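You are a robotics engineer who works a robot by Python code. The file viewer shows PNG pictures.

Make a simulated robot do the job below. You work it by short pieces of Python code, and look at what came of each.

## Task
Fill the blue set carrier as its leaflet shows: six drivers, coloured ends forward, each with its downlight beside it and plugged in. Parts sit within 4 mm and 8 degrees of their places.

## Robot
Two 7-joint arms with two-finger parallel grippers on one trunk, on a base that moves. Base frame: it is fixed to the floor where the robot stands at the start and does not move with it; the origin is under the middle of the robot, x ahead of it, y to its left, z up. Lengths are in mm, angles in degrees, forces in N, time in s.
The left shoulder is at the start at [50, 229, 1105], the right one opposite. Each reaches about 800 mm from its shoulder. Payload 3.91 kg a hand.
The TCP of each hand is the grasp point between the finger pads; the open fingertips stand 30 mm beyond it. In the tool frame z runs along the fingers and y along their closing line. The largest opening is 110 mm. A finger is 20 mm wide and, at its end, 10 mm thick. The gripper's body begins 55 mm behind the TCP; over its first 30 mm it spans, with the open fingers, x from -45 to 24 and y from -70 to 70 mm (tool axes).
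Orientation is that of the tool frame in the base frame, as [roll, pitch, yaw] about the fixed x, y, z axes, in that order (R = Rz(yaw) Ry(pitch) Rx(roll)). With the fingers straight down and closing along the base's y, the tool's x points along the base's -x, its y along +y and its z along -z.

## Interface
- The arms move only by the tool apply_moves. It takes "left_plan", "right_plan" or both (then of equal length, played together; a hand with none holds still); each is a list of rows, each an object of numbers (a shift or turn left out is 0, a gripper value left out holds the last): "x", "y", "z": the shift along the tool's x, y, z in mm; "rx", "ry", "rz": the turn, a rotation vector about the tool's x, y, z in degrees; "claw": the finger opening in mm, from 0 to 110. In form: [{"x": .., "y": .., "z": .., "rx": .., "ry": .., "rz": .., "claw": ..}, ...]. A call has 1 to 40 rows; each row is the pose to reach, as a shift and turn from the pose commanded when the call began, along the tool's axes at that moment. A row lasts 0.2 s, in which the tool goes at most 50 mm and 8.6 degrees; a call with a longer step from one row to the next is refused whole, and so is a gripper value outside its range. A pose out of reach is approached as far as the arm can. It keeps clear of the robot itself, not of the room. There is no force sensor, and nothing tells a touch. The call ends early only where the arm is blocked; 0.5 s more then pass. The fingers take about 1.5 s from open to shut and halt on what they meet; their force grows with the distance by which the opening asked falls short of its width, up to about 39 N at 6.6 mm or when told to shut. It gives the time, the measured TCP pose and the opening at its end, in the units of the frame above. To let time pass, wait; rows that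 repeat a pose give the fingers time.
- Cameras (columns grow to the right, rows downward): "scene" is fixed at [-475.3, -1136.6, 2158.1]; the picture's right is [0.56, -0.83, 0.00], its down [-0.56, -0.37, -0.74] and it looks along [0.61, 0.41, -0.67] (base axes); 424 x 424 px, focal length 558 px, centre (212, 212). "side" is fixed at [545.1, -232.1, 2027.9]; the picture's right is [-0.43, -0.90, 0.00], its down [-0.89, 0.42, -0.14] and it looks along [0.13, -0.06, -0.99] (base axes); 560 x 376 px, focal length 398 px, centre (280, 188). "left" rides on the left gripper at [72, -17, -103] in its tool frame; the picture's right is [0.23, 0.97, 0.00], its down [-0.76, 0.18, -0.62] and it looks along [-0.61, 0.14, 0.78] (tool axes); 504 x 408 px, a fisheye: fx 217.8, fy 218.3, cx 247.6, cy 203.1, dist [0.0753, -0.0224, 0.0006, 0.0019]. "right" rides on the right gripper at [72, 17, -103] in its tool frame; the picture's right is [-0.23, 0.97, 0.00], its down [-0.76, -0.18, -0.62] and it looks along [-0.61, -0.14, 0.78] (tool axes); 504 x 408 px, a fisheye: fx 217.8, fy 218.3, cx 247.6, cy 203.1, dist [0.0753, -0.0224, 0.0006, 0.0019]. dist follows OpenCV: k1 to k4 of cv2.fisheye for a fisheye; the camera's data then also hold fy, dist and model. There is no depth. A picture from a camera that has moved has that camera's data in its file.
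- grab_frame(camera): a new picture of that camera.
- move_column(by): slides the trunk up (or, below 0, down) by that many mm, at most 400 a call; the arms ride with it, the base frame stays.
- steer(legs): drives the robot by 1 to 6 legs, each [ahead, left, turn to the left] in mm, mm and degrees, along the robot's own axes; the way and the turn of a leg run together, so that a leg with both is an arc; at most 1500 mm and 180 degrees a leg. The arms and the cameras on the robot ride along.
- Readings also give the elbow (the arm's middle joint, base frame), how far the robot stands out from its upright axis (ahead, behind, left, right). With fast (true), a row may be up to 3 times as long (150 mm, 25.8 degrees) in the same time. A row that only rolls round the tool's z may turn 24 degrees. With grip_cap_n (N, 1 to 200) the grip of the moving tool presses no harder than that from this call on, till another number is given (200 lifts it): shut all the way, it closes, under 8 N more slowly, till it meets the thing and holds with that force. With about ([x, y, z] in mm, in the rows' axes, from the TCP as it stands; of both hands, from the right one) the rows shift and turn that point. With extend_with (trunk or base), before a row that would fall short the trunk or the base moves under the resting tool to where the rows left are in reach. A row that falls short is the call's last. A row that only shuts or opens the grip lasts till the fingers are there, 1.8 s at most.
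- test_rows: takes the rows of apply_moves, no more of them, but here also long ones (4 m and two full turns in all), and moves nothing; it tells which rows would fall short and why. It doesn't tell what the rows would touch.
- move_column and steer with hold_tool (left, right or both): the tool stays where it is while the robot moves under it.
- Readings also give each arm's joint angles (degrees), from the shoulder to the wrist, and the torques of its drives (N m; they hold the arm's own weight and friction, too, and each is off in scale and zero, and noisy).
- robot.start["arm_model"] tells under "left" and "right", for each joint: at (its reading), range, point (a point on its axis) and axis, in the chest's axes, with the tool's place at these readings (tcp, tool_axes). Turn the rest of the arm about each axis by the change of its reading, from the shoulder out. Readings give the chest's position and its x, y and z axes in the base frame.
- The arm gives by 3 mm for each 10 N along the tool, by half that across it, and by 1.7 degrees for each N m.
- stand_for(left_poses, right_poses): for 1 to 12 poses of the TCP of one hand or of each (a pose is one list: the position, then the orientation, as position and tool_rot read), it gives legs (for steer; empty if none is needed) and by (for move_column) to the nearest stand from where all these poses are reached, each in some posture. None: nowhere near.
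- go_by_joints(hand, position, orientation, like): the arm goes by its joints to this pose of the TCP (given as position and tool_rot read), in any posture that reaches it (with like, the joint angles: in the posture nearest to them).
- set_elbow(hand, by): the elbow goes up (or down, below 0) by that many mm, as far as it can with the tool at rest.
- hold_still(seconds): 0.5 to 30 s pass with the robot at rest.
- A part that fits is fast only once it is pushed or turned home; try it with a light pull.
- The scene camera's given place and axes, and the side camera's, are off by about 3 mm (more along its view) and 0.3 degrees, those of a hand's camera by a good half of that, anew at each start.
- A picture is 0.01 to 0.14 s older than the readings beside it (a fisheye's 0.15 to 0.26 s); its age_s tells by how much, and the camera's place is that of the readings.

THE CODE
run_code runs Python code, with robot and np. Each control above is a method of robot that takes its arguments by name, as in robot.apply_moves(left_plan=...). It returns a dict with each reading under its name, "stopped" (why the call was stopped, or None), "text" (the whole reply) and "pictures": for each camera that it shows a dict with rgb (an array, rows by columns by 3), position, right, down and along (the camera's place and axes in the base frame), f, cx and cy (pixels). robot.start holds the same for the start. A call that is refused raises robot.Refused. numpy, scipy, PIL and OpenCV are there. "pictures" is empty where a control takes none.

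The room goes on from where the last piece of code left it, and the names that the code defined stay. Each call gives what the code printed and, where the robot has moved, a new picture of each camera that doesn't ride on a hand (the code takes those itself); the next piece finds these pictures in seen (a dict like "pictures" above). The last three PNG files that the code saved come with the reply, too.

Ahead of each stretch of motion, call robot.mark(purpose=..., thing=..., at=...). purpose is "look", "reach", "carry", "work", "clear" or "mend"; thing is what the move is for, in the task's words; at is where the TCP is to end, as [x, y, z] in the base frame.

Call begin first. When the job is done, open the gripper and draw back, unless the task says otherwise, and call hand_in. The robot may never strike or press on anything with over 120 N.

Request:
begin()

```text
The code runs in /workdir/runs/start0.
time: 0.0
left_position: [409.0, -77.9, 1103.5]
left_tool_rot: [-180.0, -0.1, 180.0]
left_width: 110.0
left_joint angles: [113.9, -0.5, -85.0, 74.9, -67.8, 100.4, -101.5]
left_joint torques: [12.63, 2.9, 6.1, -3.15, -0.11, 0.08, -0.11]
left_elbow: [332.1, 205.0, 1235.2]
right_position: [329.2, -349.5, 1016.0]
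right_tool_rot: [-179.9, 0.0, -180.0]
right_width: 109.8
right_joint angles: [-3.9, 111.9, 13.6, 124.6, 113.3, -85.0, 36.9]
right_joint torques: [6.05, 8.08, 4.93, -2.53, -0.04, -0.07, 0.04]
right_elbow: [78.9, -512.4, 1224.9]
trunk travel left (down, up): [-325.0, 178.0]
robot x, y, heading: [-0.2, -0.7, -0.2]
stands out: [454.0, 295.0, 295.0, 588.0]
chest position: [0.0, -0.2, 1103.8]
chest axes: [[1.0, 0.0, 0.0], [0.0, 1.0, 0.0], [0.0, 0.0, 1.0]]
at 0 s; pictures: scene, side
```

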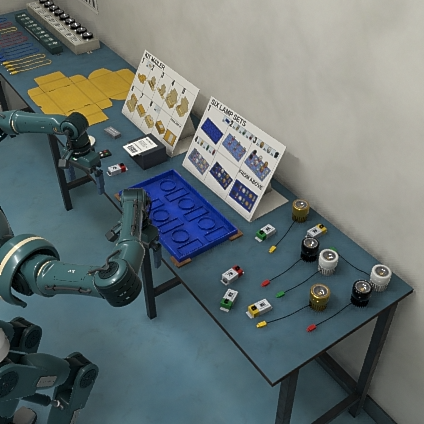

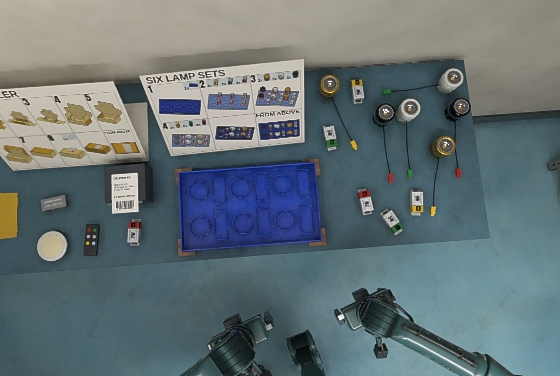

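```python
import numpy as np, cv2
from PIL import Image
print(robot.start.keys())
print(robot.start['arm_model'])
P=robot.start['pictures']
for k,v in P.items():
    print(k,{a:b for a,b in v.items() if a!='rgb'})
def save(img,name,s=1,crop=None):
    if crop is not None:
        x0,y0,x1,y1=crop
        img=img[y0:y1,x0:x1]
    if s!=1:
        img=cv2.resize(img,None,fx=s,fy=s,interpolation=cv2.INTER_CUBIC)
    Image.fromarray(np.ascontiguousarray(img)).save(name)
save(P['side']['rgb'],'a.png',6,(130,50,320,170))
save(P['scene']['rgb'],'b.png',8,(170,85,300,230))
save(P['side']['rgb'],'c.png',6,(300,50,500,250))
```

```text
dict_keys(['stopped', 'text', 'time', 'left_position', 'left_tool_rot', 'left_width', 'left_joint angles', 'left_joint torques', 'left_elbow', 'right_position', 'right_tool_rot', 'right_width', 'right_joint angles', 'right_joint torques', 'right_elbow', 'trunk travel left (down, up)', 'robot x, y, heading', 'stands out', 'chest position', 'chest axes', 'pictures', 'arm_model'])
{'left': {'at': [113.95, -0.51, -84.97, 74.88, -67.79, 100.35, -101.5], 'range': [[-66.0, 170.0], [-23.0, 147.0], [-147.0, 147.0], [2.0, 144.0], [-164.0, 164.0], [-115.0, 115.0], [-172.0, 172.0]], 'point': [[50.0, 164.6, 0.0], [50.0, 229.0, 0.0], [135.0, 228.2, 37.7], [332.4, 206.3, 127.4], [369.1, 118.8, 152.1], [409.2, -77.8, 188.7], [409.2, -77.8, 133.7]], 'axis': [[0.0, -1.0, 0.0], [-0.4059, 0.0, 0.9139], [-0.9139, 0.0088, -0.4059], [0.4036, -0.0876, -0.9107], [-0.1963, 0.9639, -0.1798], [0.9799, 0.1996, 0.0001], [-0.0001, 0.0001, 1.0]], 'slides': [False, False, False, False, False, False, False], 'tcp': [409.2, -77.8, -1.3], 'tool_axes': [[-1.0, -0.0002, -0.0001], [-0.0002, 1.0, -0.0001], [0.0001, -0.0001, -1.0]]}, 'right': {'at': [-3.87, 111.95, 13.6, 124.56, 113.27, -85.04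, 36.88], 'range': [[-66.0, 170.0], [-23.0, 147.0], [-147.0, 147.0], [2.0, 144.0], [-164.0, 164.0], [-115.0, 115.0], [-172.0, 172.0]], 'point': [[50.0, -164.6, 0.0], [50.0, -229.0, 0.0], [52.3, -315.3, 34.7], [77.5, -514.8, 118.7], [165.5, -471.6, 118.2], [328.0, -349.5, 100.6], [328.0, -349.5, 45.6]], 'axis': [[0.0, -1.0, 0.0], [-0.9977, 0.0, 0.0674], [0.0252, -0.9275, 0.3729], [-0.1738, 0.3633, 0.9153], [0.7964, 0.5986, -0.0864], [0.6008, -0.7994, -0.0002], [-0.0001, 0.0002, -1.0]], 'slides': [False, False, False, False, False, False, False], 'tcp': [328.0, -349.4, -89.4], 'tool_axes': [[-1.0, -0.0009, 0.0001], [-0.0009, 1.0, 0.0002], [-0.0001, 0.0002, -1.0]]}}
scene {'position': array([ -475.3, -1136.6,  2158.1]), 'right': array([ 0.5558, -0.8313,  0.    ]), 'down': array([-0.5606, -0.3748, -0.7384]), 'along': array([ 0.6138,  0.4104, -0.6744]), 'f': 558.5, 'cx': 212.0, 'cy': 212.0, 'age_s': 0.083}
right {'position': array([ 254.4, -332. , 1118.8]), 'right': array([0.2278, 0.9737, 0.    ]), 'down': array([ 0.7614, -0.1781,  0.6233]), 'along': array([ 0.6069, -0.1419, -0.782 ]), 'f': 217.8, 'cx': 247.6, 'cy': 203.1, 'fy': 218.3, 'dist': array([ 0.0753, -0.0224,  0.0006,  0.0019]), 'model': 'fisheye', 'age_s': 0.209}
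left {'position': array([ 336. ,  -93.9, 1207.1]), 'right': array([-2.278e-01,  9.737e-01, -1.000e-04]), 'down': array([0.7619, 0.1783, 0.6227]), 'along': array([ 0.6064,  0.1418, -0.7824]), 'f': 217.8, 'cx': 247.6, 'cy': 203.1, 'fy': 218.3, 'dist': array([ 0.0753, -0.0224,  0.0006,  0.0019]), 'model': 'fisheye', 'age_s': 0.223}
side {'position': array([ 545.1, -232.1, 2027.9]), 'right': array([-0.4285, -0.9035,  0.    ]), 'down': array([-0.8946,  0.4243, -0.1406]), 'along': array([ 0.127 , -0.0603, -0.9901]), 'f': 398.4, 'cx': 280.0, 'cy': 188.0, 'age_s': 0.058}
at 0 s; pictures: a.png, b.png, c.png
```

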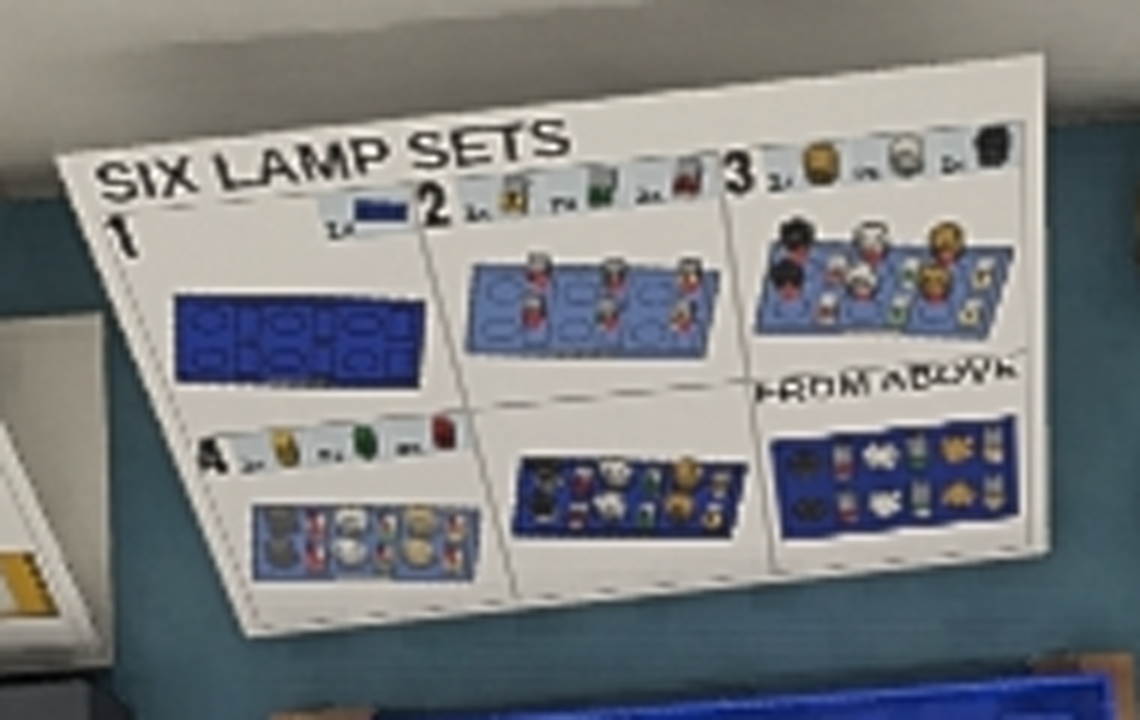

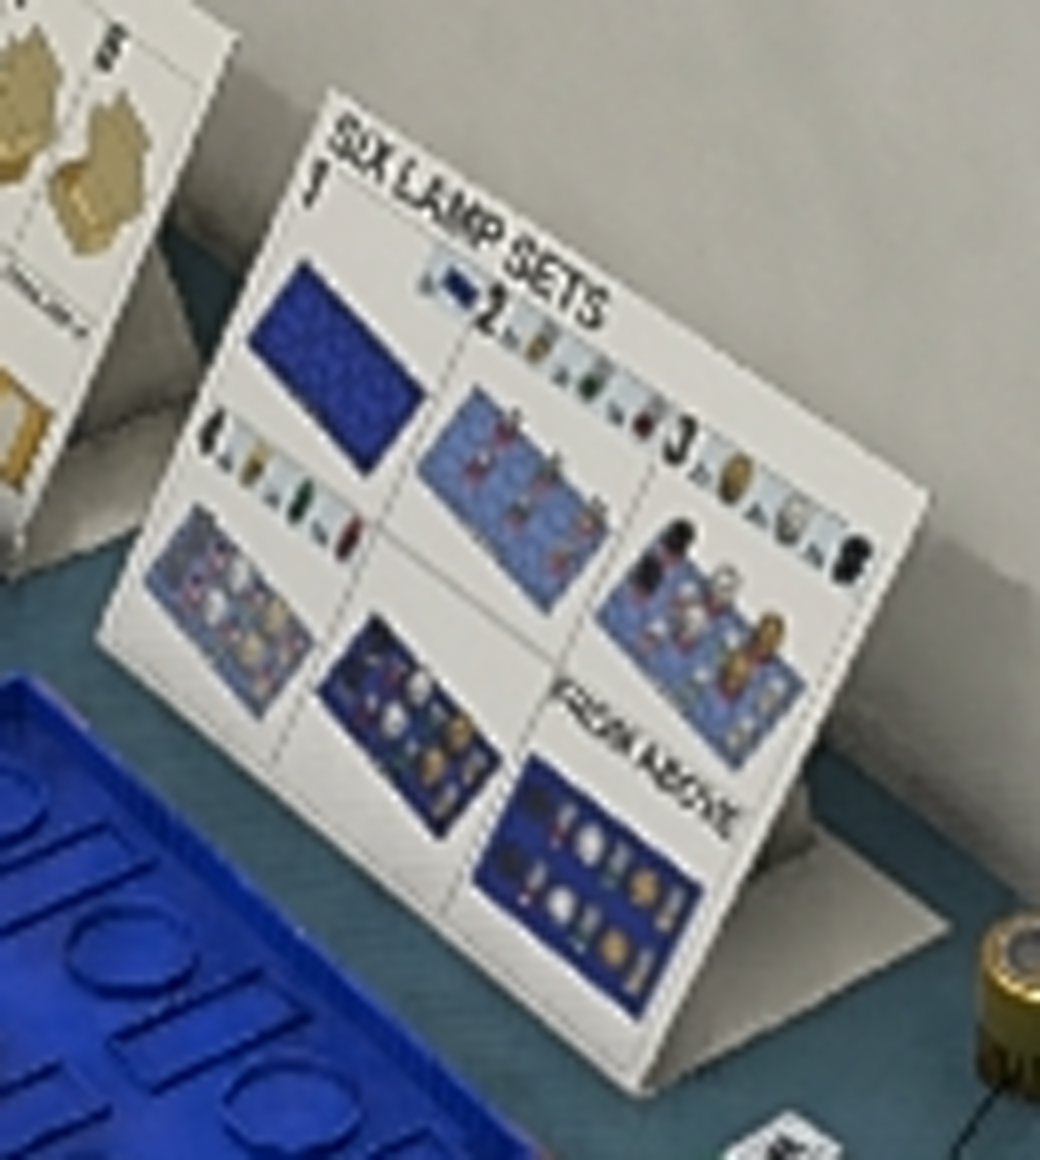

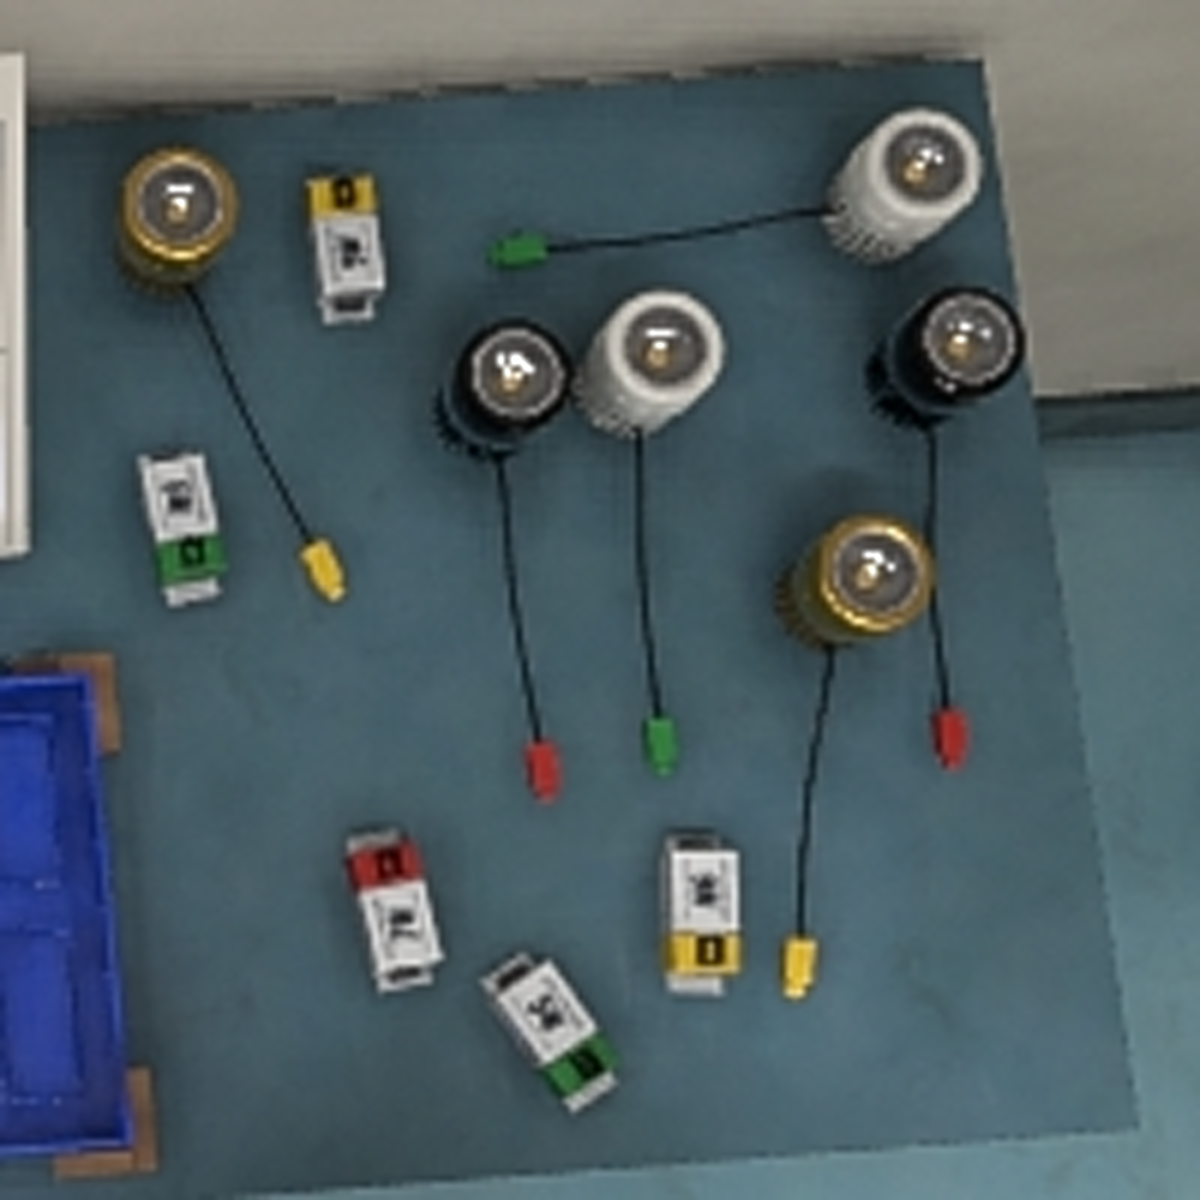

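```python
L=robot.grab_frame(camera='left'); R=robot.grab_frame(camera='right')
print(L.keys(), L['pictures'].keys())
save(L['pictures']['left']['rgb'],'a.png',2.5)
save(R['pictures']['right']['rgb'],'b.png',2.5)
save(P['side']['rgb'],'c.png',6,(110,145,340,270))
```

```text
dict_keys(['stopped', 'text', 'taken', 'pictures']) dict_keys(['left'])
at 0 s; pictures: a.png, b.png, c.png
```

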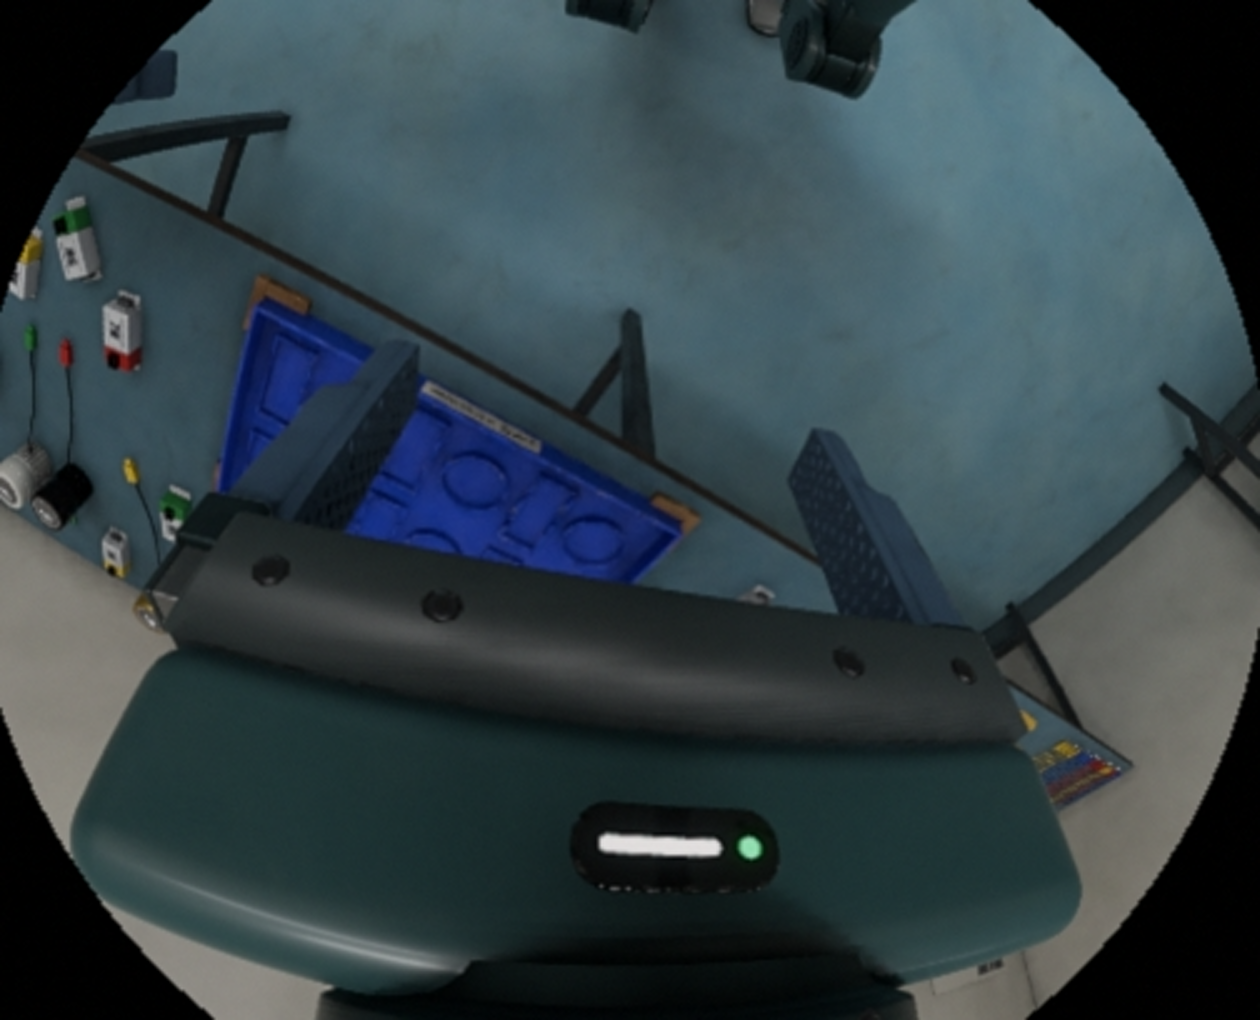

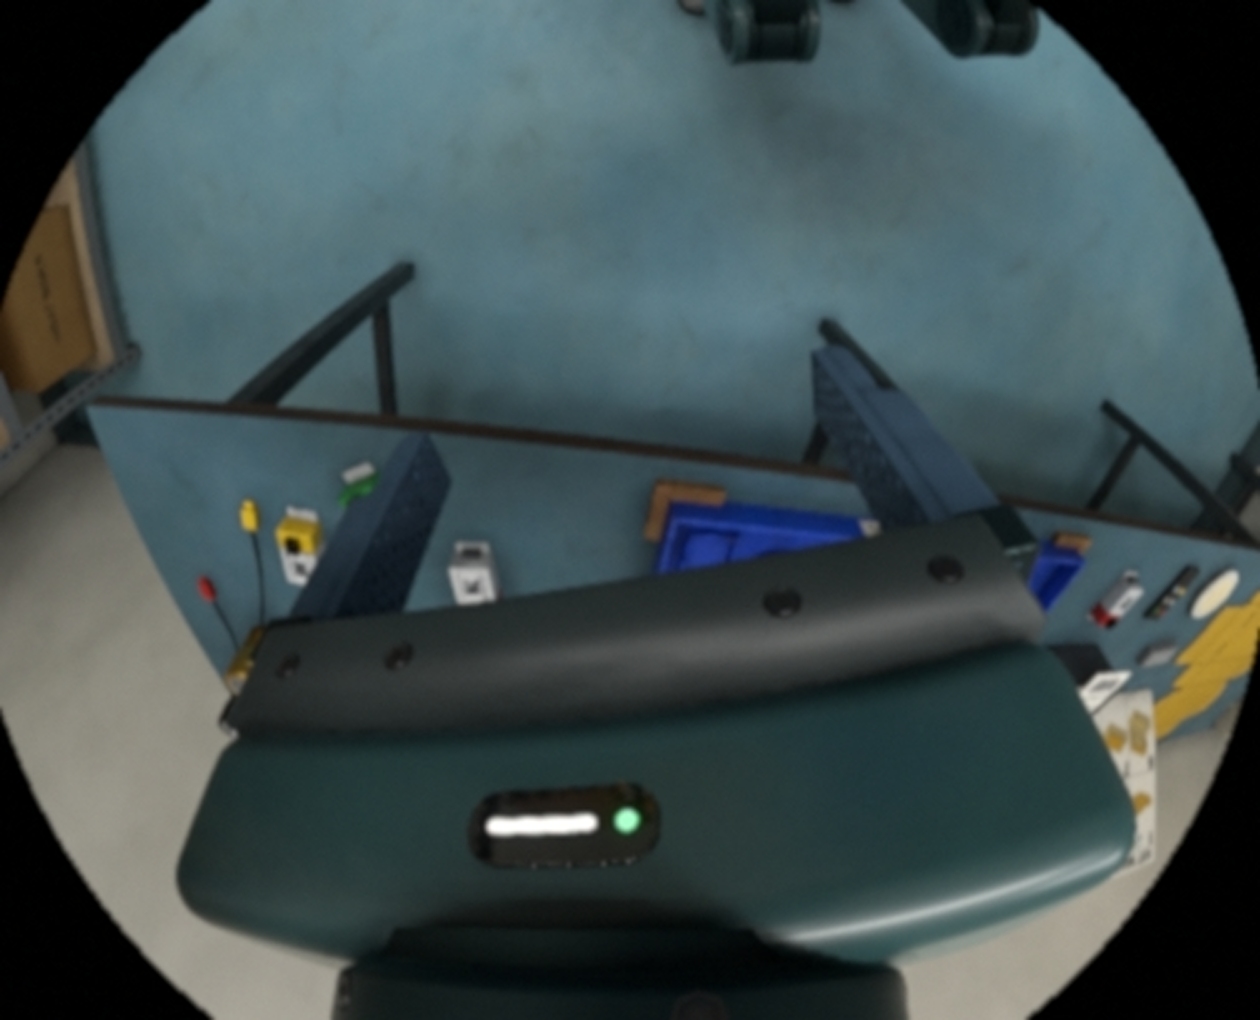

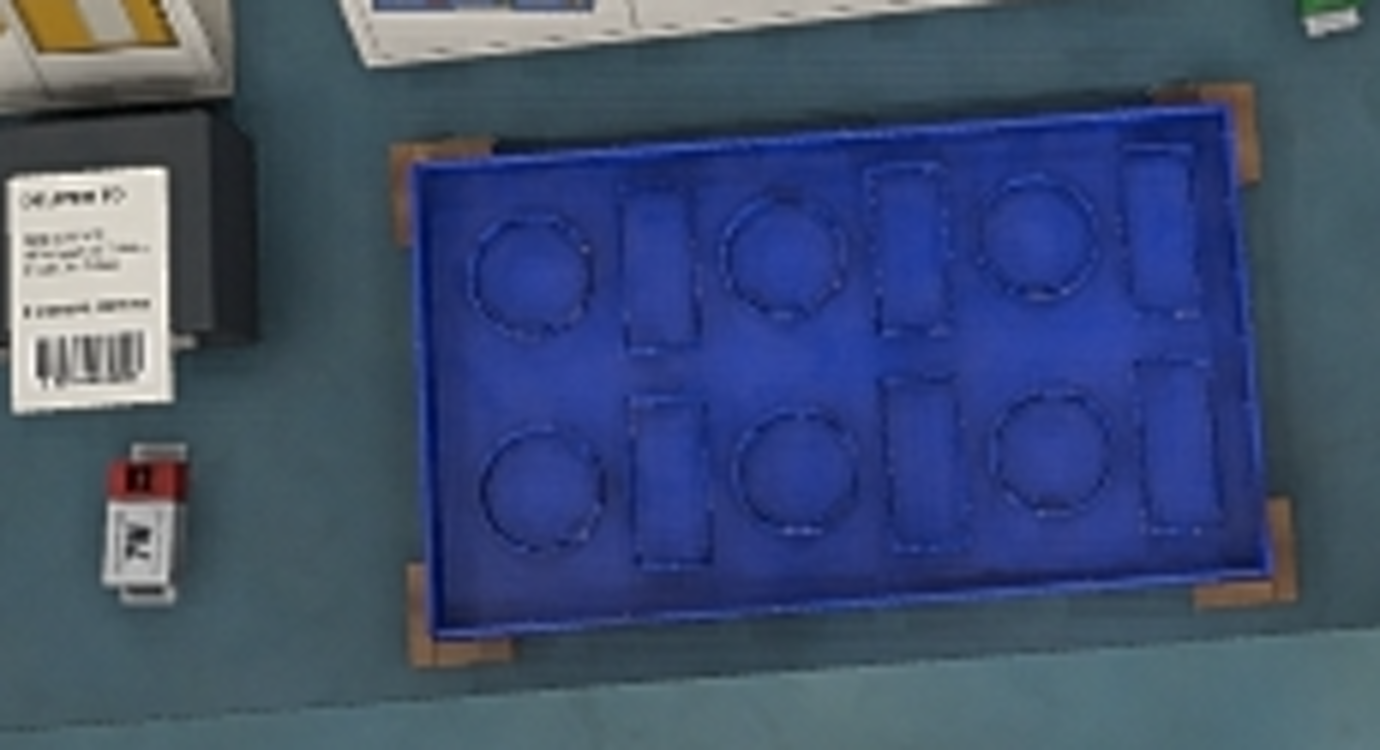

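```python
from scipy.spatial.transform import Rotation as Rot
from scipy.optimize import least_squares
def axes(c):
    return np.array([c['right'],c['down'],c['along']],float)
def ray(c,u,v):
    if c.get('model')=='fisheye':
        x=(u-c['cx'])/c['f']; y=(v-c['cy'])/c['fy']
        td=np.hypot(x,y); th=td; k=c['dist']
        for _ in range(20):
            f=th*(1+k[0]*th**2+k[1]*th**4+k[2]*th**6+k[3]*th**8)-td
            df=1+3*k[0]*th**2+5*k[1]*th**4+7*k[2]*th**6+9*k[3]*th**8
            th-=f/df
        s=np.sin(th)/max(td,1e-9)
        d=np.array([x*s,y*s,np.cos(th)])
    else:
        d=np.array([(u-c['cx'])/c['f'],(v-c['cy'])/c['f'],1.])
    d=d@axes(c)
    return d/np.linalg.norm(d)
def proj(c,p):
    p=np.asarray(p,float)
    q=(p-np.asarray(c['position']))@np.linalg.inv(axes(c))
    if c.get('model')=='fisheye':
        r=np.hypot(q[...,0],q[...,1]); th=np.arctan2(r,q[...,2]); k=c['dist']
        td=th*(1+k[0]*th**2+k[1]*th**4+k[2]*th**6+k[3]*th**8)
        s=td/np.maximum(r,1e-9)
        return np.stack([c['cx']+c['f']*q[...,0]*s,c['cy']+c['fy']*q[...,1]*s],-1)
    return np.stack([c['cx']+c['f']*q[...,0]/q[...,2],c['cy']+c['f']*q[...,1]/q[...,2]],-1)
def onz(c,u,v,z):
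    d=ray(c,u,v); o=np.asarray(c['position'],float)
    return o+d*(z-o[2])/d[2]
def tri(obs):
    A=np.zeros((3,3)); b=np.zeros(3)
    for c,u,v in obs:
        d=ray(c,u,v); M=np.eye(3)-np.outer(d,d); A+=M; b+=M@np.asarray(c['position'],float)
    p=np.linalg.solve(A,b)
    return p,[np.round(proj(c,p)-[u,v],2) for c,u,v in obs]
np.set_printoptions(precision=1,suppress=True,linewidth=160)
S0=P['side']; C0=P['scene']; L0=L['pictures']['left']; R0=R['pictures']['right']
save(C0['rgb'],'a.png',6,(230,185,424,390))
save(C0['rgb'],'b.png',8,(95,140,260,280))
```

```text
at 0 s; pictures: a.png, b.png
```

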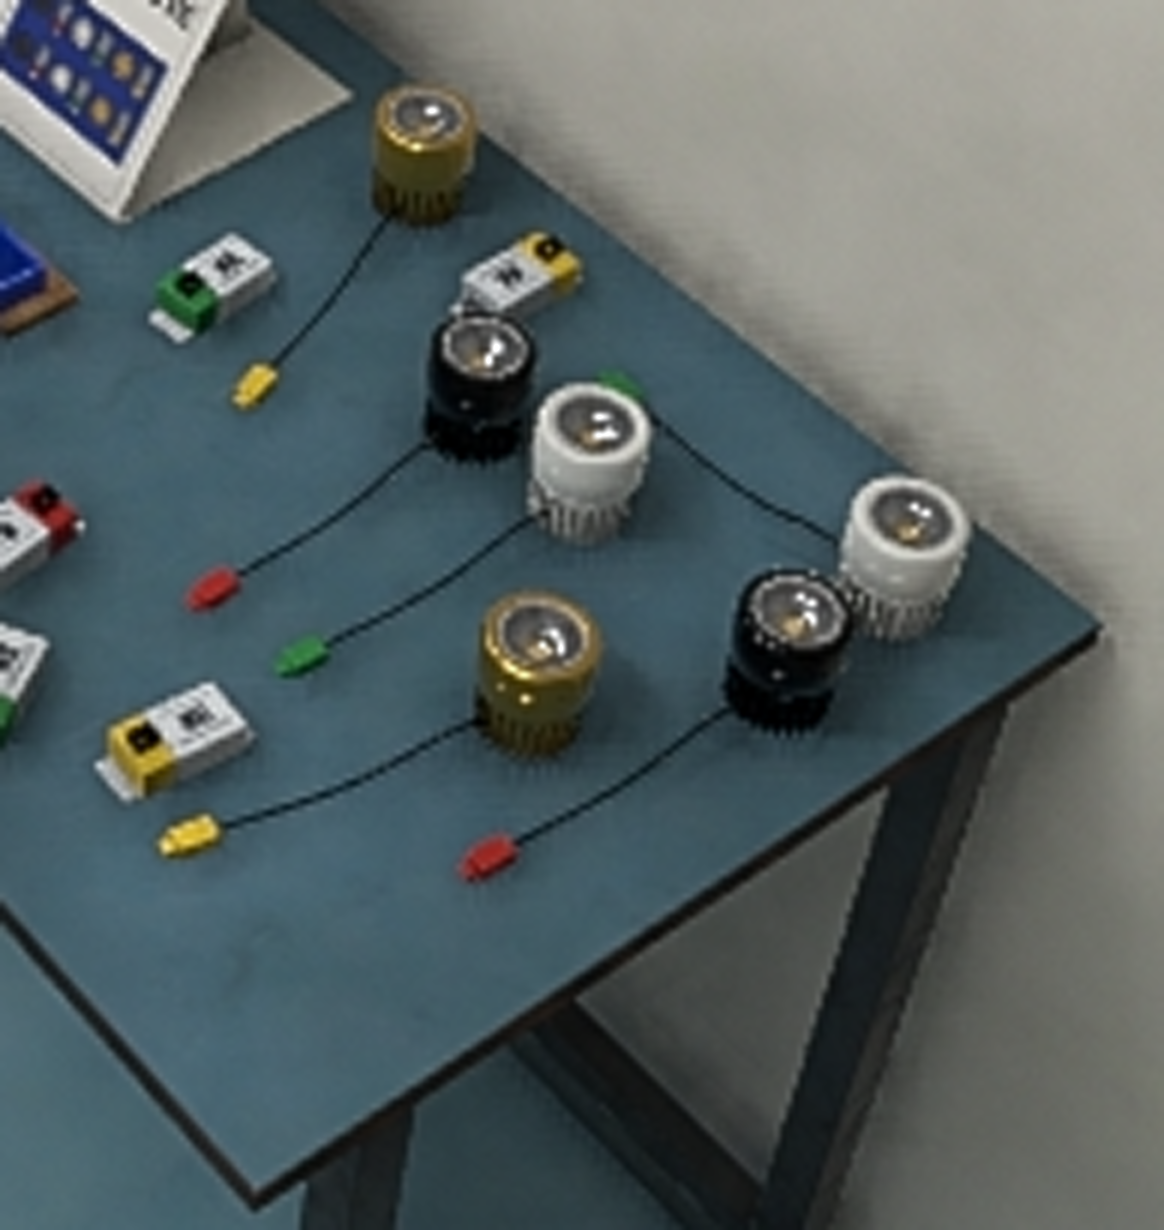

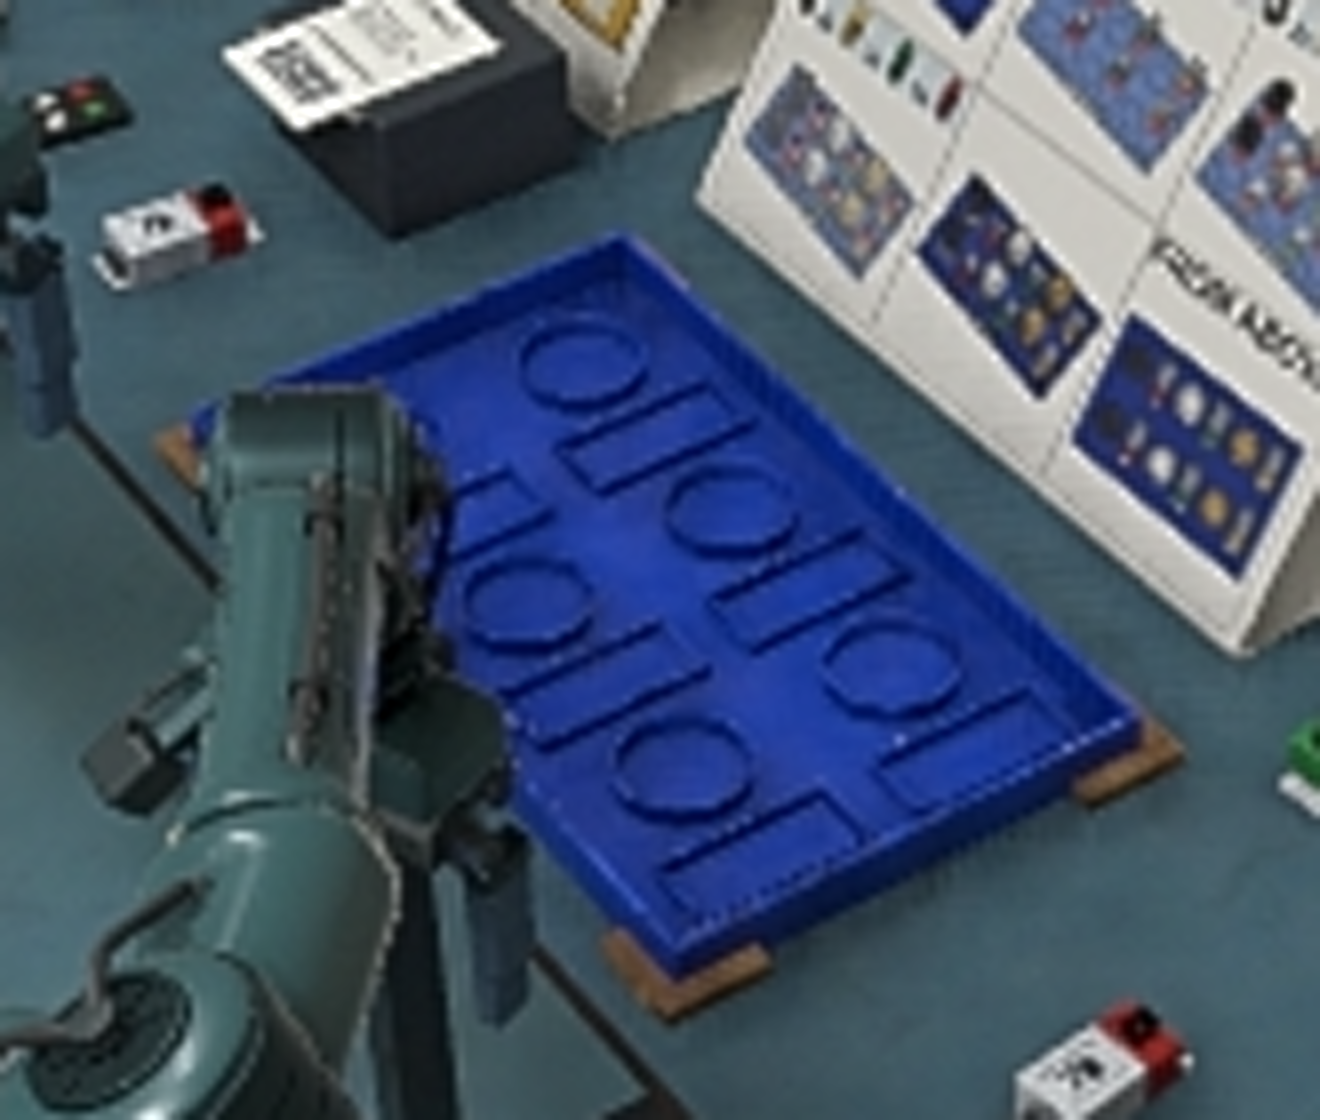

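```python
def sc(U,V): return (C0,230+U/6,185+V/6)
def scb(U,V): return (C0,95+U/8,140+V/8)
def sd(U,V): return (S0,300+U/6,50+V/6)
def sdb(U,V): return (S0,110+U/6,145+V/6)
pts={
'tbl_far':[sc(1102,625),sd(985,60)],
'tbl_near':[sc(255,1193),sd(1140,1125)],
'plugY1':[sc(255,385),sd(324,569)],
'plugR1':[sc(213,589),sd(543,769)],
'plugG1':[sc(302,655),sd(660,743)],
'plugY2':[sc(191,835),sd(799,964)],
'plugR2':[sc(489,858),sd(950,737)],
'gold1':[sc(425,115),sd(180,201)],
'black1':[sc(484,347),sd(517,373)],
'white1':[sc(593,420),sd(665,346)],
'gold2':[sc(541,633),sd(876,572)],
'black2':[sc(795,611),sd(969,340)],
'white2':[sc(910,515),sd(925,163)],
'sockG1':[sc(187,285),sd(190,552)],
'sockY1':[sc(548,247),sd(343,192)],
'sockR1':[sc(45,496),sd(389,863)],
'sockY2':[sc(144,738),sd(710,950)],
'car_FR':[scb(678,943),sdb(1271,570)],
'car_BR':[scb(1140,716),sdb(1228,105)],
'car_BL':[scb(625,235),sdb(413,167)],
'ring_b1':[scb(585,360),sdb(531,275)],
'ring_b2':[scb(730,508),sdb(784,255)],
'ring_b3':[scb(892,667),sdb(1038,237)],
'ring_f2':[scb(528,604),sdb(797,471)],
'ring_f3':[scb(683,766),sdb(1051,452)],
'leaf_BR':[scb(1243,655),sd(28,552)],
}
T={}
for k,o in pts.items():
    p,r=tri(o); T[k]=p; print(k,p,r)
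```

```text
tbl_far [  826.9 -1035.    789.2] [array([ 0.7, -0.4]), array([-0.4,  0.8])]
tbl_near [ 286.5 -826.   789.8] [array([ 0.3, -0.1]), array([-0.1,  0.2])]
plugY1 [ 727.7 -579.1  791.8] [array([ 0.2, -0.1]), array([-0.1,  0.2])]
plugR1 [ 582.8 -634.1  793.2] [array([ 0.1, -0. ]), array([-0. ,  0.1])]
plugG1 [ 568.6 -695.3  794.6] [array([ 0.1, -0. ]), array([-0.1,  0.1])]
plugY2 [ 435.8 -705.   797.3] [array([ 0., -0.]), array([-0.,  0.])]
plugR2 [ 506.4 -833.3  796. ] [array([ 0.1, -0. ]), array([-0.1,  0.1])]
gold1 [ 922.3 -581.1  853.7] [array([ 0.7, -0.3]), array([-0.3,  0.8])]
black1 [ 766.6 -695.3  855.8] [array([ 0.5, -0.2]), array([-0.2,  0.5])]
white1 [ 746.5 -768.6  859.1] [array([ 0.5, -0.2]), array([-0.2,  0.5])]
gold2 [ 597.5 -808.9  860. ] [array([ 0.3, -0.1]), array([-0.1,  0.3])]
black2 [ 682.8 -909.1  859.5] [array([ 0.6, -0.3]), array([-0.3,  0.6])]
white2 [ 774.9 -933.6  860.9] [array([ 0.7, -0.3]), array([-0.3,  0.7])]
sockG1 [ 762.9 -514.7  807.2] [array([ 0.5, -0.1]), array([-0.2,  0.5])]
sockY1 [ 903.6 -675.   811.3] [array([ 0.6, -0.3]), array([-0.3,  0.7])]
sockR1 [ 573.  -534.   813.4] [array([-0.1,  0. ]), array([ 0. , -0.1])]
sockY2 [ 463.  -661.1  813.7] [array([ 0., -0.]), array([-0.,  0.])]
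car_FR [ 504.  -353.2  813. ] [array([-0.4,  0.1]), array([ 0.1, -0.4])]
car_BR [ 727.8 -438.5  808.1] [array([ 0., -0.]), array([-0.,  0.])]
car_BL [883.2 -42.2 798.2] [array([-0.4,  0.1]), array([ 0.2, -0.5])]
ring_b1 [807.6 -73.5 784.8] [array([-0.5,  0.1]), array([ 0.2, -0.5])]
ring_b2 [ 758.9 -196.6  786.4] [array([-0.,  0.]), array([ 0., -0.])]
ring_b3 [ 709.9 -320.7  789.3] [array([ 0., -0.]), array([-0.,  0.])]
ring_f2 [ 654.5 -156.9  785.5] [array([-0.5,  0.1]), array([ 0.2, -0.6])]
ring_f3 [ 606.4 -279.6  789.8] [array([-0.4,  0.1]), array([ 0.2, -0.4])]
leaf_BR [ 805.9 -443.7  785.3] [array([-0.3,  0.1]), array([ 0.1, -0.3])]
at 0 s; pictures: none, as the robot has not moved
```

```python
save(C0['rgb'],'a.png',3)
save(S0['rgb'],'b.png',4,(160,240,560,376))
save(np.vstack([L0['rgb'][:200],R0['rgb'][:200]]),'c.png',3)
print(robot.start['text'])
print([m for m in dir(robot) if not m.startswith('_')])
```

```text
time: 0.0
left_position: [409.0, -77.9, 1103.5]
left_tool_rot: [-180.0, -0.1, 180.0]
left_width: 110.0
left_joint angles: [113.9, -0.5, -85.0, 74.9, -67.8, 100.4, -101.5]
left_joint torques: [12.63, 2.9, 6.1, -3.15, -0.11, 0.08, -0.11]
left_elbow: [332.1, 205.0, 1235.2]
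right_position: [329.2, -349.5, 1016.0]
right_tool_rot: [-179.9, 0.0, -180.0]
right_width: 109.8
right_joint angles: [-3.9, 111.9, 13.6, 124.6, 113.3, -85.0, 36.9]
right_joint torques: [6.05, 8.08, 4.93, -2.53, -0.04, -0.07, 0.04]
right_elbow: [78.9, -512.4, 1224.9]
trunk travel left (down, up): [-325.0, 178.0]
robot x, y, heading: [-0.2, -0.7, -0.2]
stands out: [454.0, 295.0, 295.0, 588.0]
chest position: [0.0, -0.2, 1103.8]
chest axes: [[1.0, 0.0, 0.0], [0.0, 1.0, 0.0], [0.0, 0.0, 1.0]]
['Refused', 'start']
at 0 s; pictures: a.png, b.png, c.png
```

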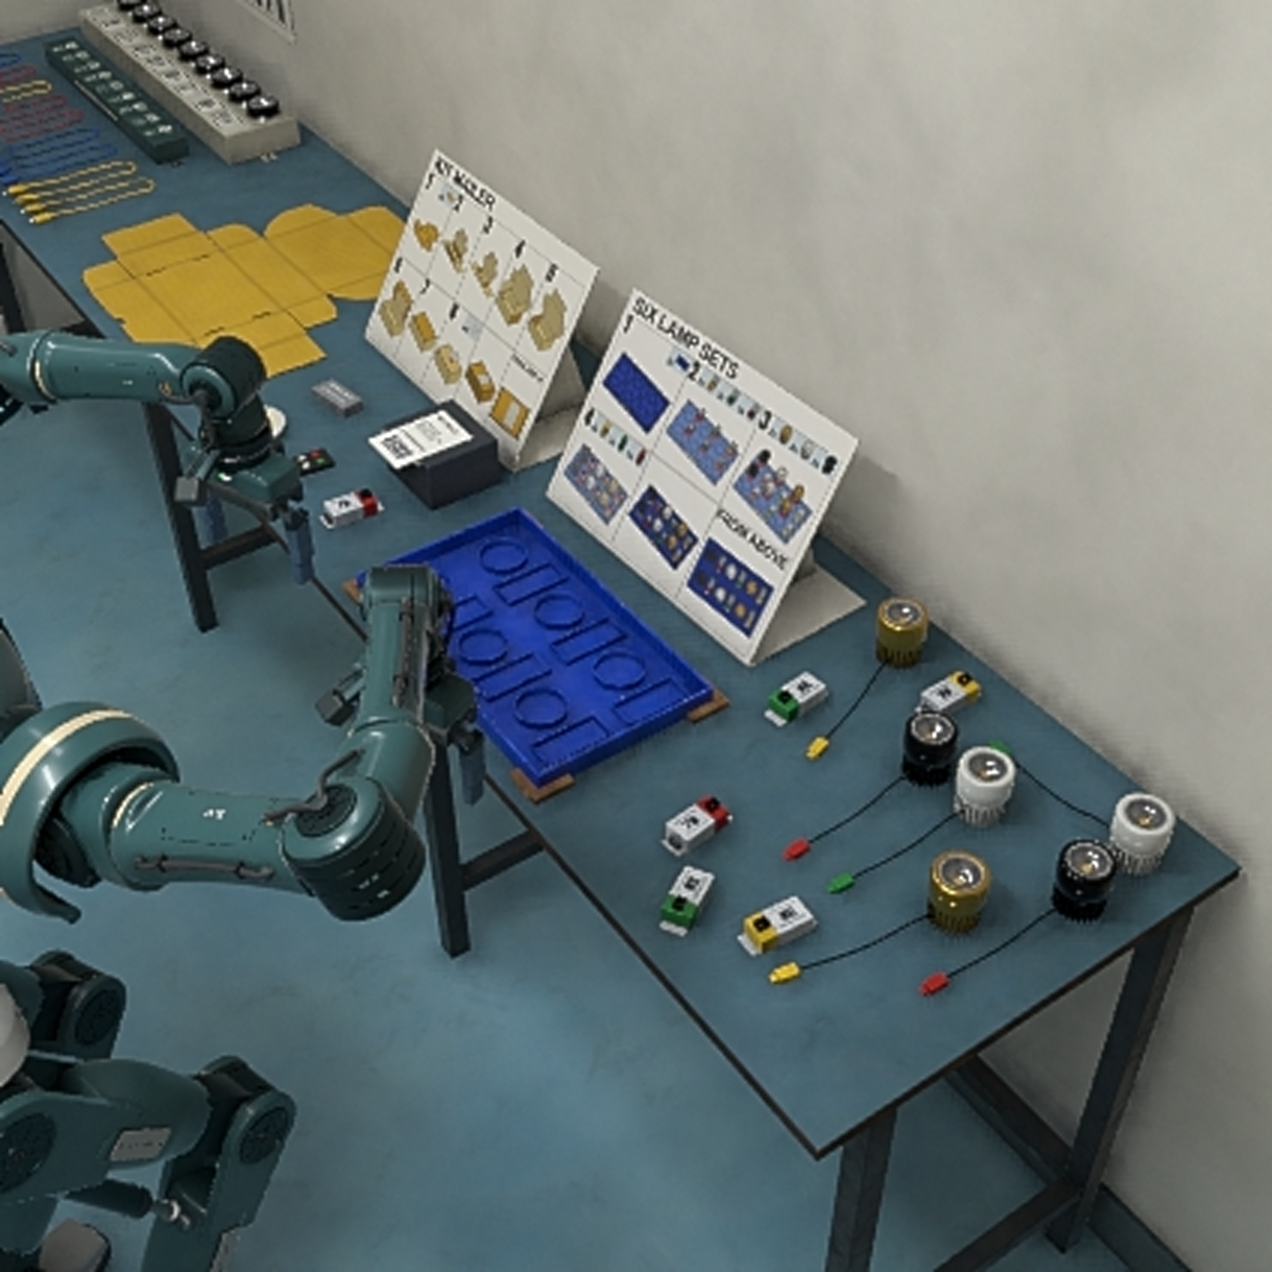

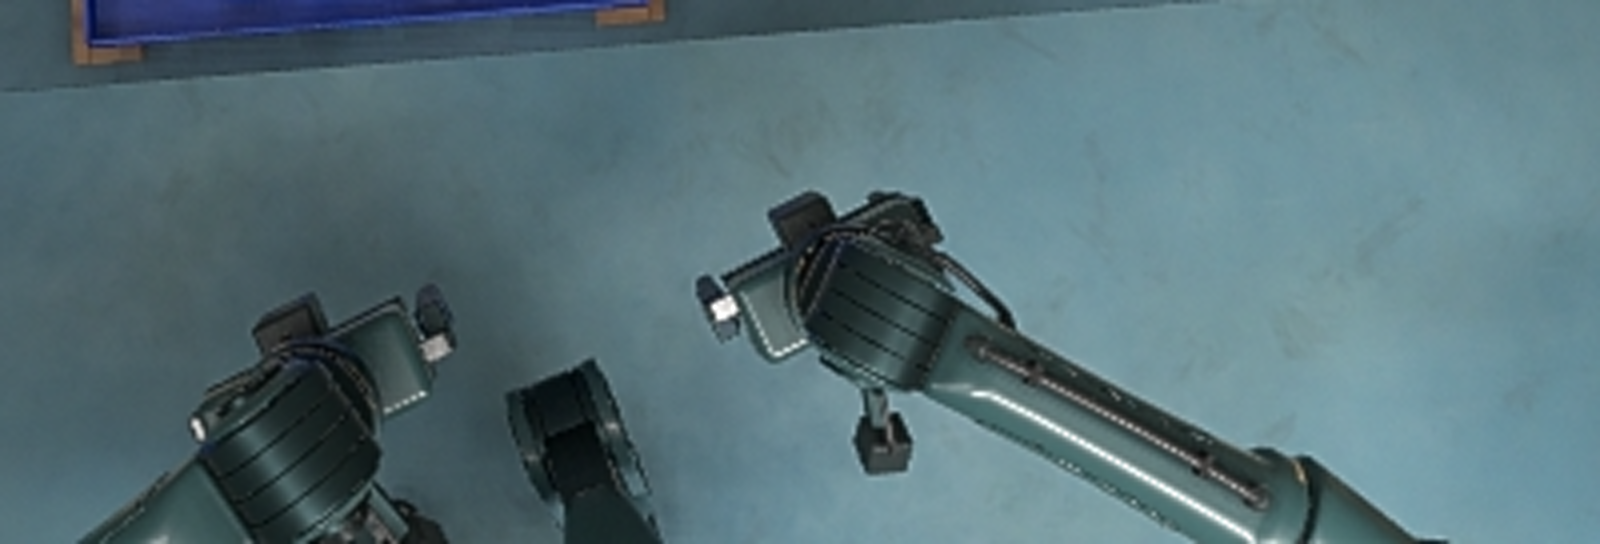

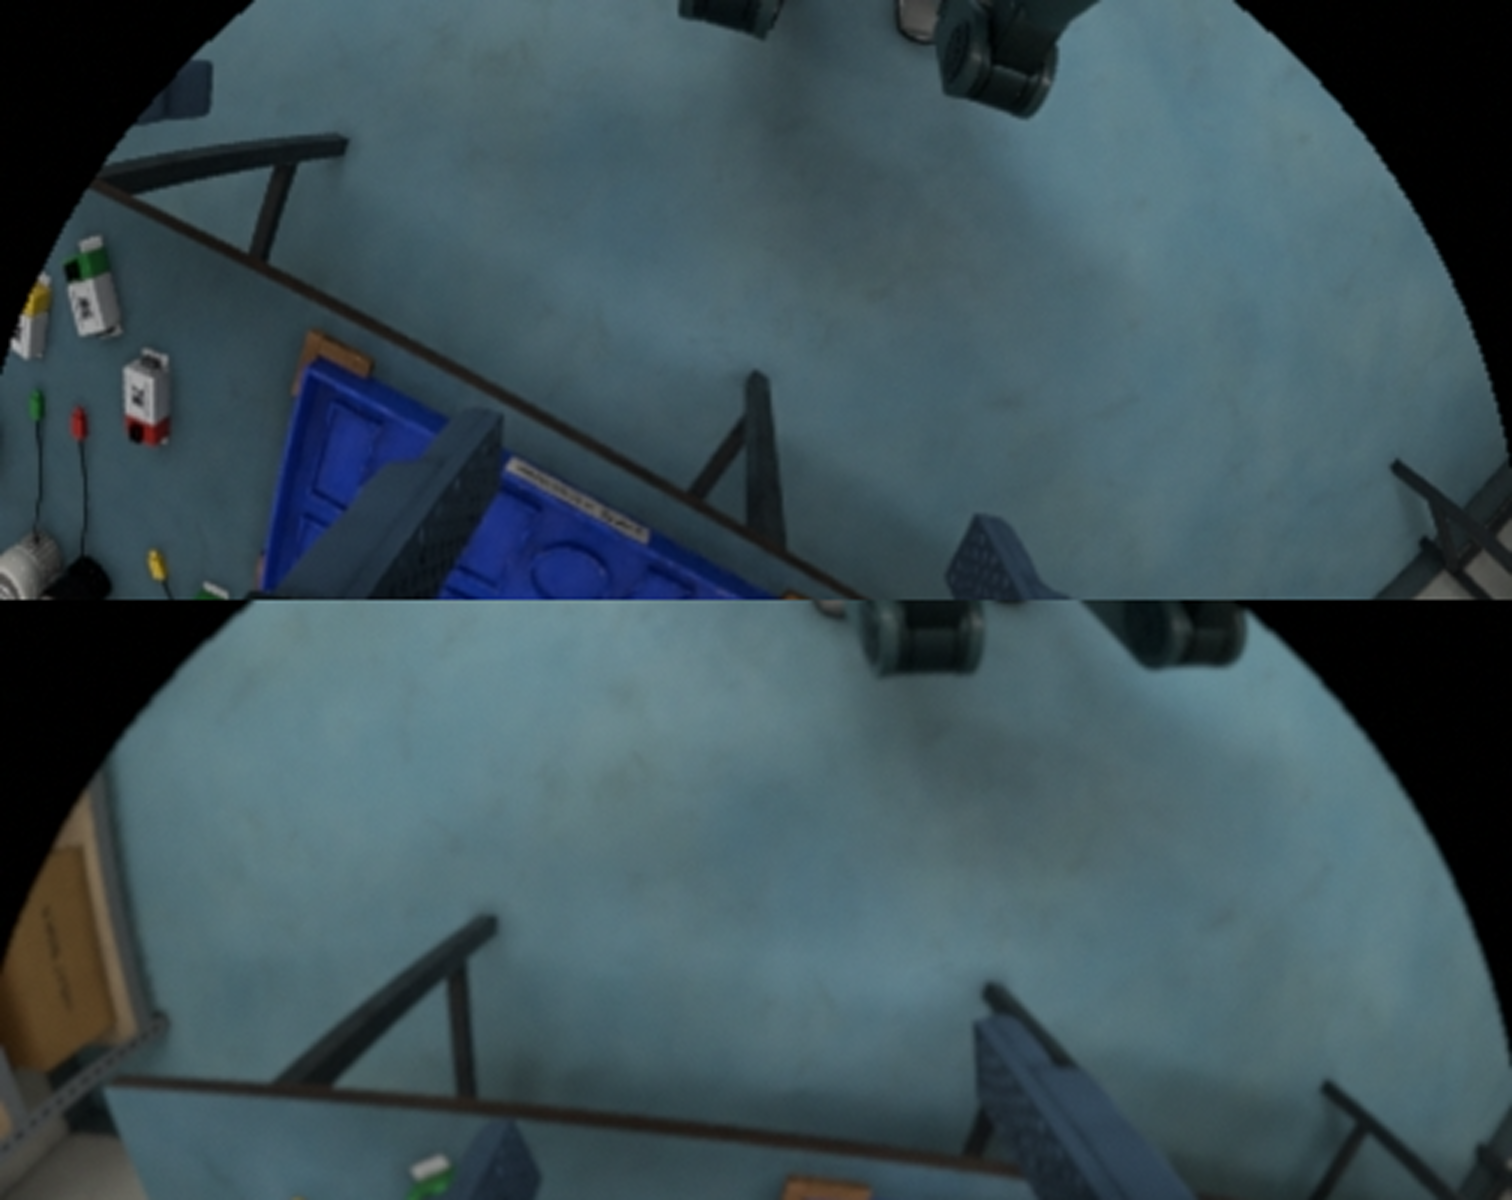

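```python
def s3(U,V): return (C0,U/3,V/3)
def lc(U,V): return (L0,U/3-.5,V/3-.5)
def rc(U,V): return (R0,U/3-.5,(V-600)/3-.5)
YAW=np.radians(-21.3)
Uv=np.array([np.cos(YAW),np.sin(YAW),0]); Vv=np.array([-np.sin(YAW),np.cos(YAW),0])
def uv(p): p=np.asarray(p,float); return np.array([p@Uv,p@Vv,p[2]])
for k,o in {'kneeR':[s3(255,1100),(S0,160+560/4,240+400/4),rc(925,645)],
 'kneeL':[s3(85,990),lc(1000,75),rc(1185,640)],
 'legmid':[s3(458,950),lc(757,378),rc(992,988)],
 'legR':[lc(345,145),rc(490,922)]}.items():
    p,r=tri(o); print(k,p,uv(p),r)
for k in T: print(k,uv(T[k]))
for k,(U,V) in {'leafTL':(55,157),'leafTR':(1043,53),'leafBL':(248,638)}.items():
    o={'leafTL':(330,90),'leafTR':(930,492),'leafBL':(97,637)}[k]
    p,r=tri([(S0,130+U/6,50+V/6),(C0,170+o[0]/8,85+o[1]/8)]); T[k]=p; print(k,uv(p),r)
p,r=tri([scb(222,203),sdb(139,479)]);print('sockR2',uv(p),r); T['sockR2']=p
p,r=tri([scb(385,125),sdb(212,332)]);print('printer',uv(p),r)
```

```text
kneeR [ 180.1 -145.4  415. ] [220.6 -70.  415. ] [array([-2.4, -0.4]), array([0.1, 0.1]), array([-2.2,  1.9])]
kneeL [172.9 138.  428.7] [111.  191.4 428.7] [array([-3.4, -1.4]), array([-3.4,  1.6]), array([-1.3, -1.2])]
legmid [734.9  25.4 -34.6] [675.5 290.6 -34.6] [array([-1.4, -0.1]), array([0.1, 0.7]), array([-1.3,  0.1])]
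legR [ 399.8 -829.5  -23.5] [ 673.8 -627.6  -23.5] [array([-0.1,  0.2]), array([ 0. , -0.2])]
tbl_far [1146.3 -663.9  789.2]
tbl_near [ 567.  -665.5  789.8]
plugY1 [ 888.3 -275.3  791.8]
plugR1 [ 773.3 -379.1  793.2]
plugG1 [ 782.4 -441.2  794.6]
plugY2 [ 662.1 -498.5  797.3]
plugR2 [ 774.5 -592.5  796. ]
gold1 [1070.4 -206.4  853.7]
black1 [ 966.8 -369.3  855.8]
white1 [ 974.7 -444.9  859.1]
gold2 [ 850.6 -536.6  860. ]
black2 [ 966.4 -599.   859.5]
white2 [1061.1 -588.4  860.9]
sockG1 [ 897.7 -202.4  807.2]
sockY1 [1087.  -300.6  811.3]
sockR1 [ 727.9 -289.4  813.4]
sockY2 [ 671.5 -447.7  813.7]
car_FR [ 597.9 -146.   813. ]
car_BR [ 837.4 -144.2  808.1]
car_BL [838.2 281.5 798.2]
ring_b1 [779.1 224.9 784.8]
ring_b2 [778.5  92.5 786.4]
ring_b3 [777.9 -41.  789.3]
ring_f2 [666.8  91.5 785.5]
ring_f3 [666.6 -40.2 789.8]
leaf_BR [ 912.  -120.7  785.3]
leafTL [1051.9  319.2 1036.1] [array([-0.2,  0.7]), array([ 0.5, -0.2])]
leafTR [1060.7 -112.6 1051.1] [array([-0.4,  1.2]), array([ 0.8, -0.4])]
leafBL [897.1 308.4 778.7] [array([ 0.1, -0.3]), array([-0.3,  0.1])]
sockR2 [688.8 428.1 791.6] [array([-1.2, -0. ]), array([ 0.7, -1.4])]
printer [754.9 370.9 846.3] [array([-1.1,  0.1]), array([ 0.7, -1.4])]
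at 0 s; pictures: none, as the robot has not moved
```

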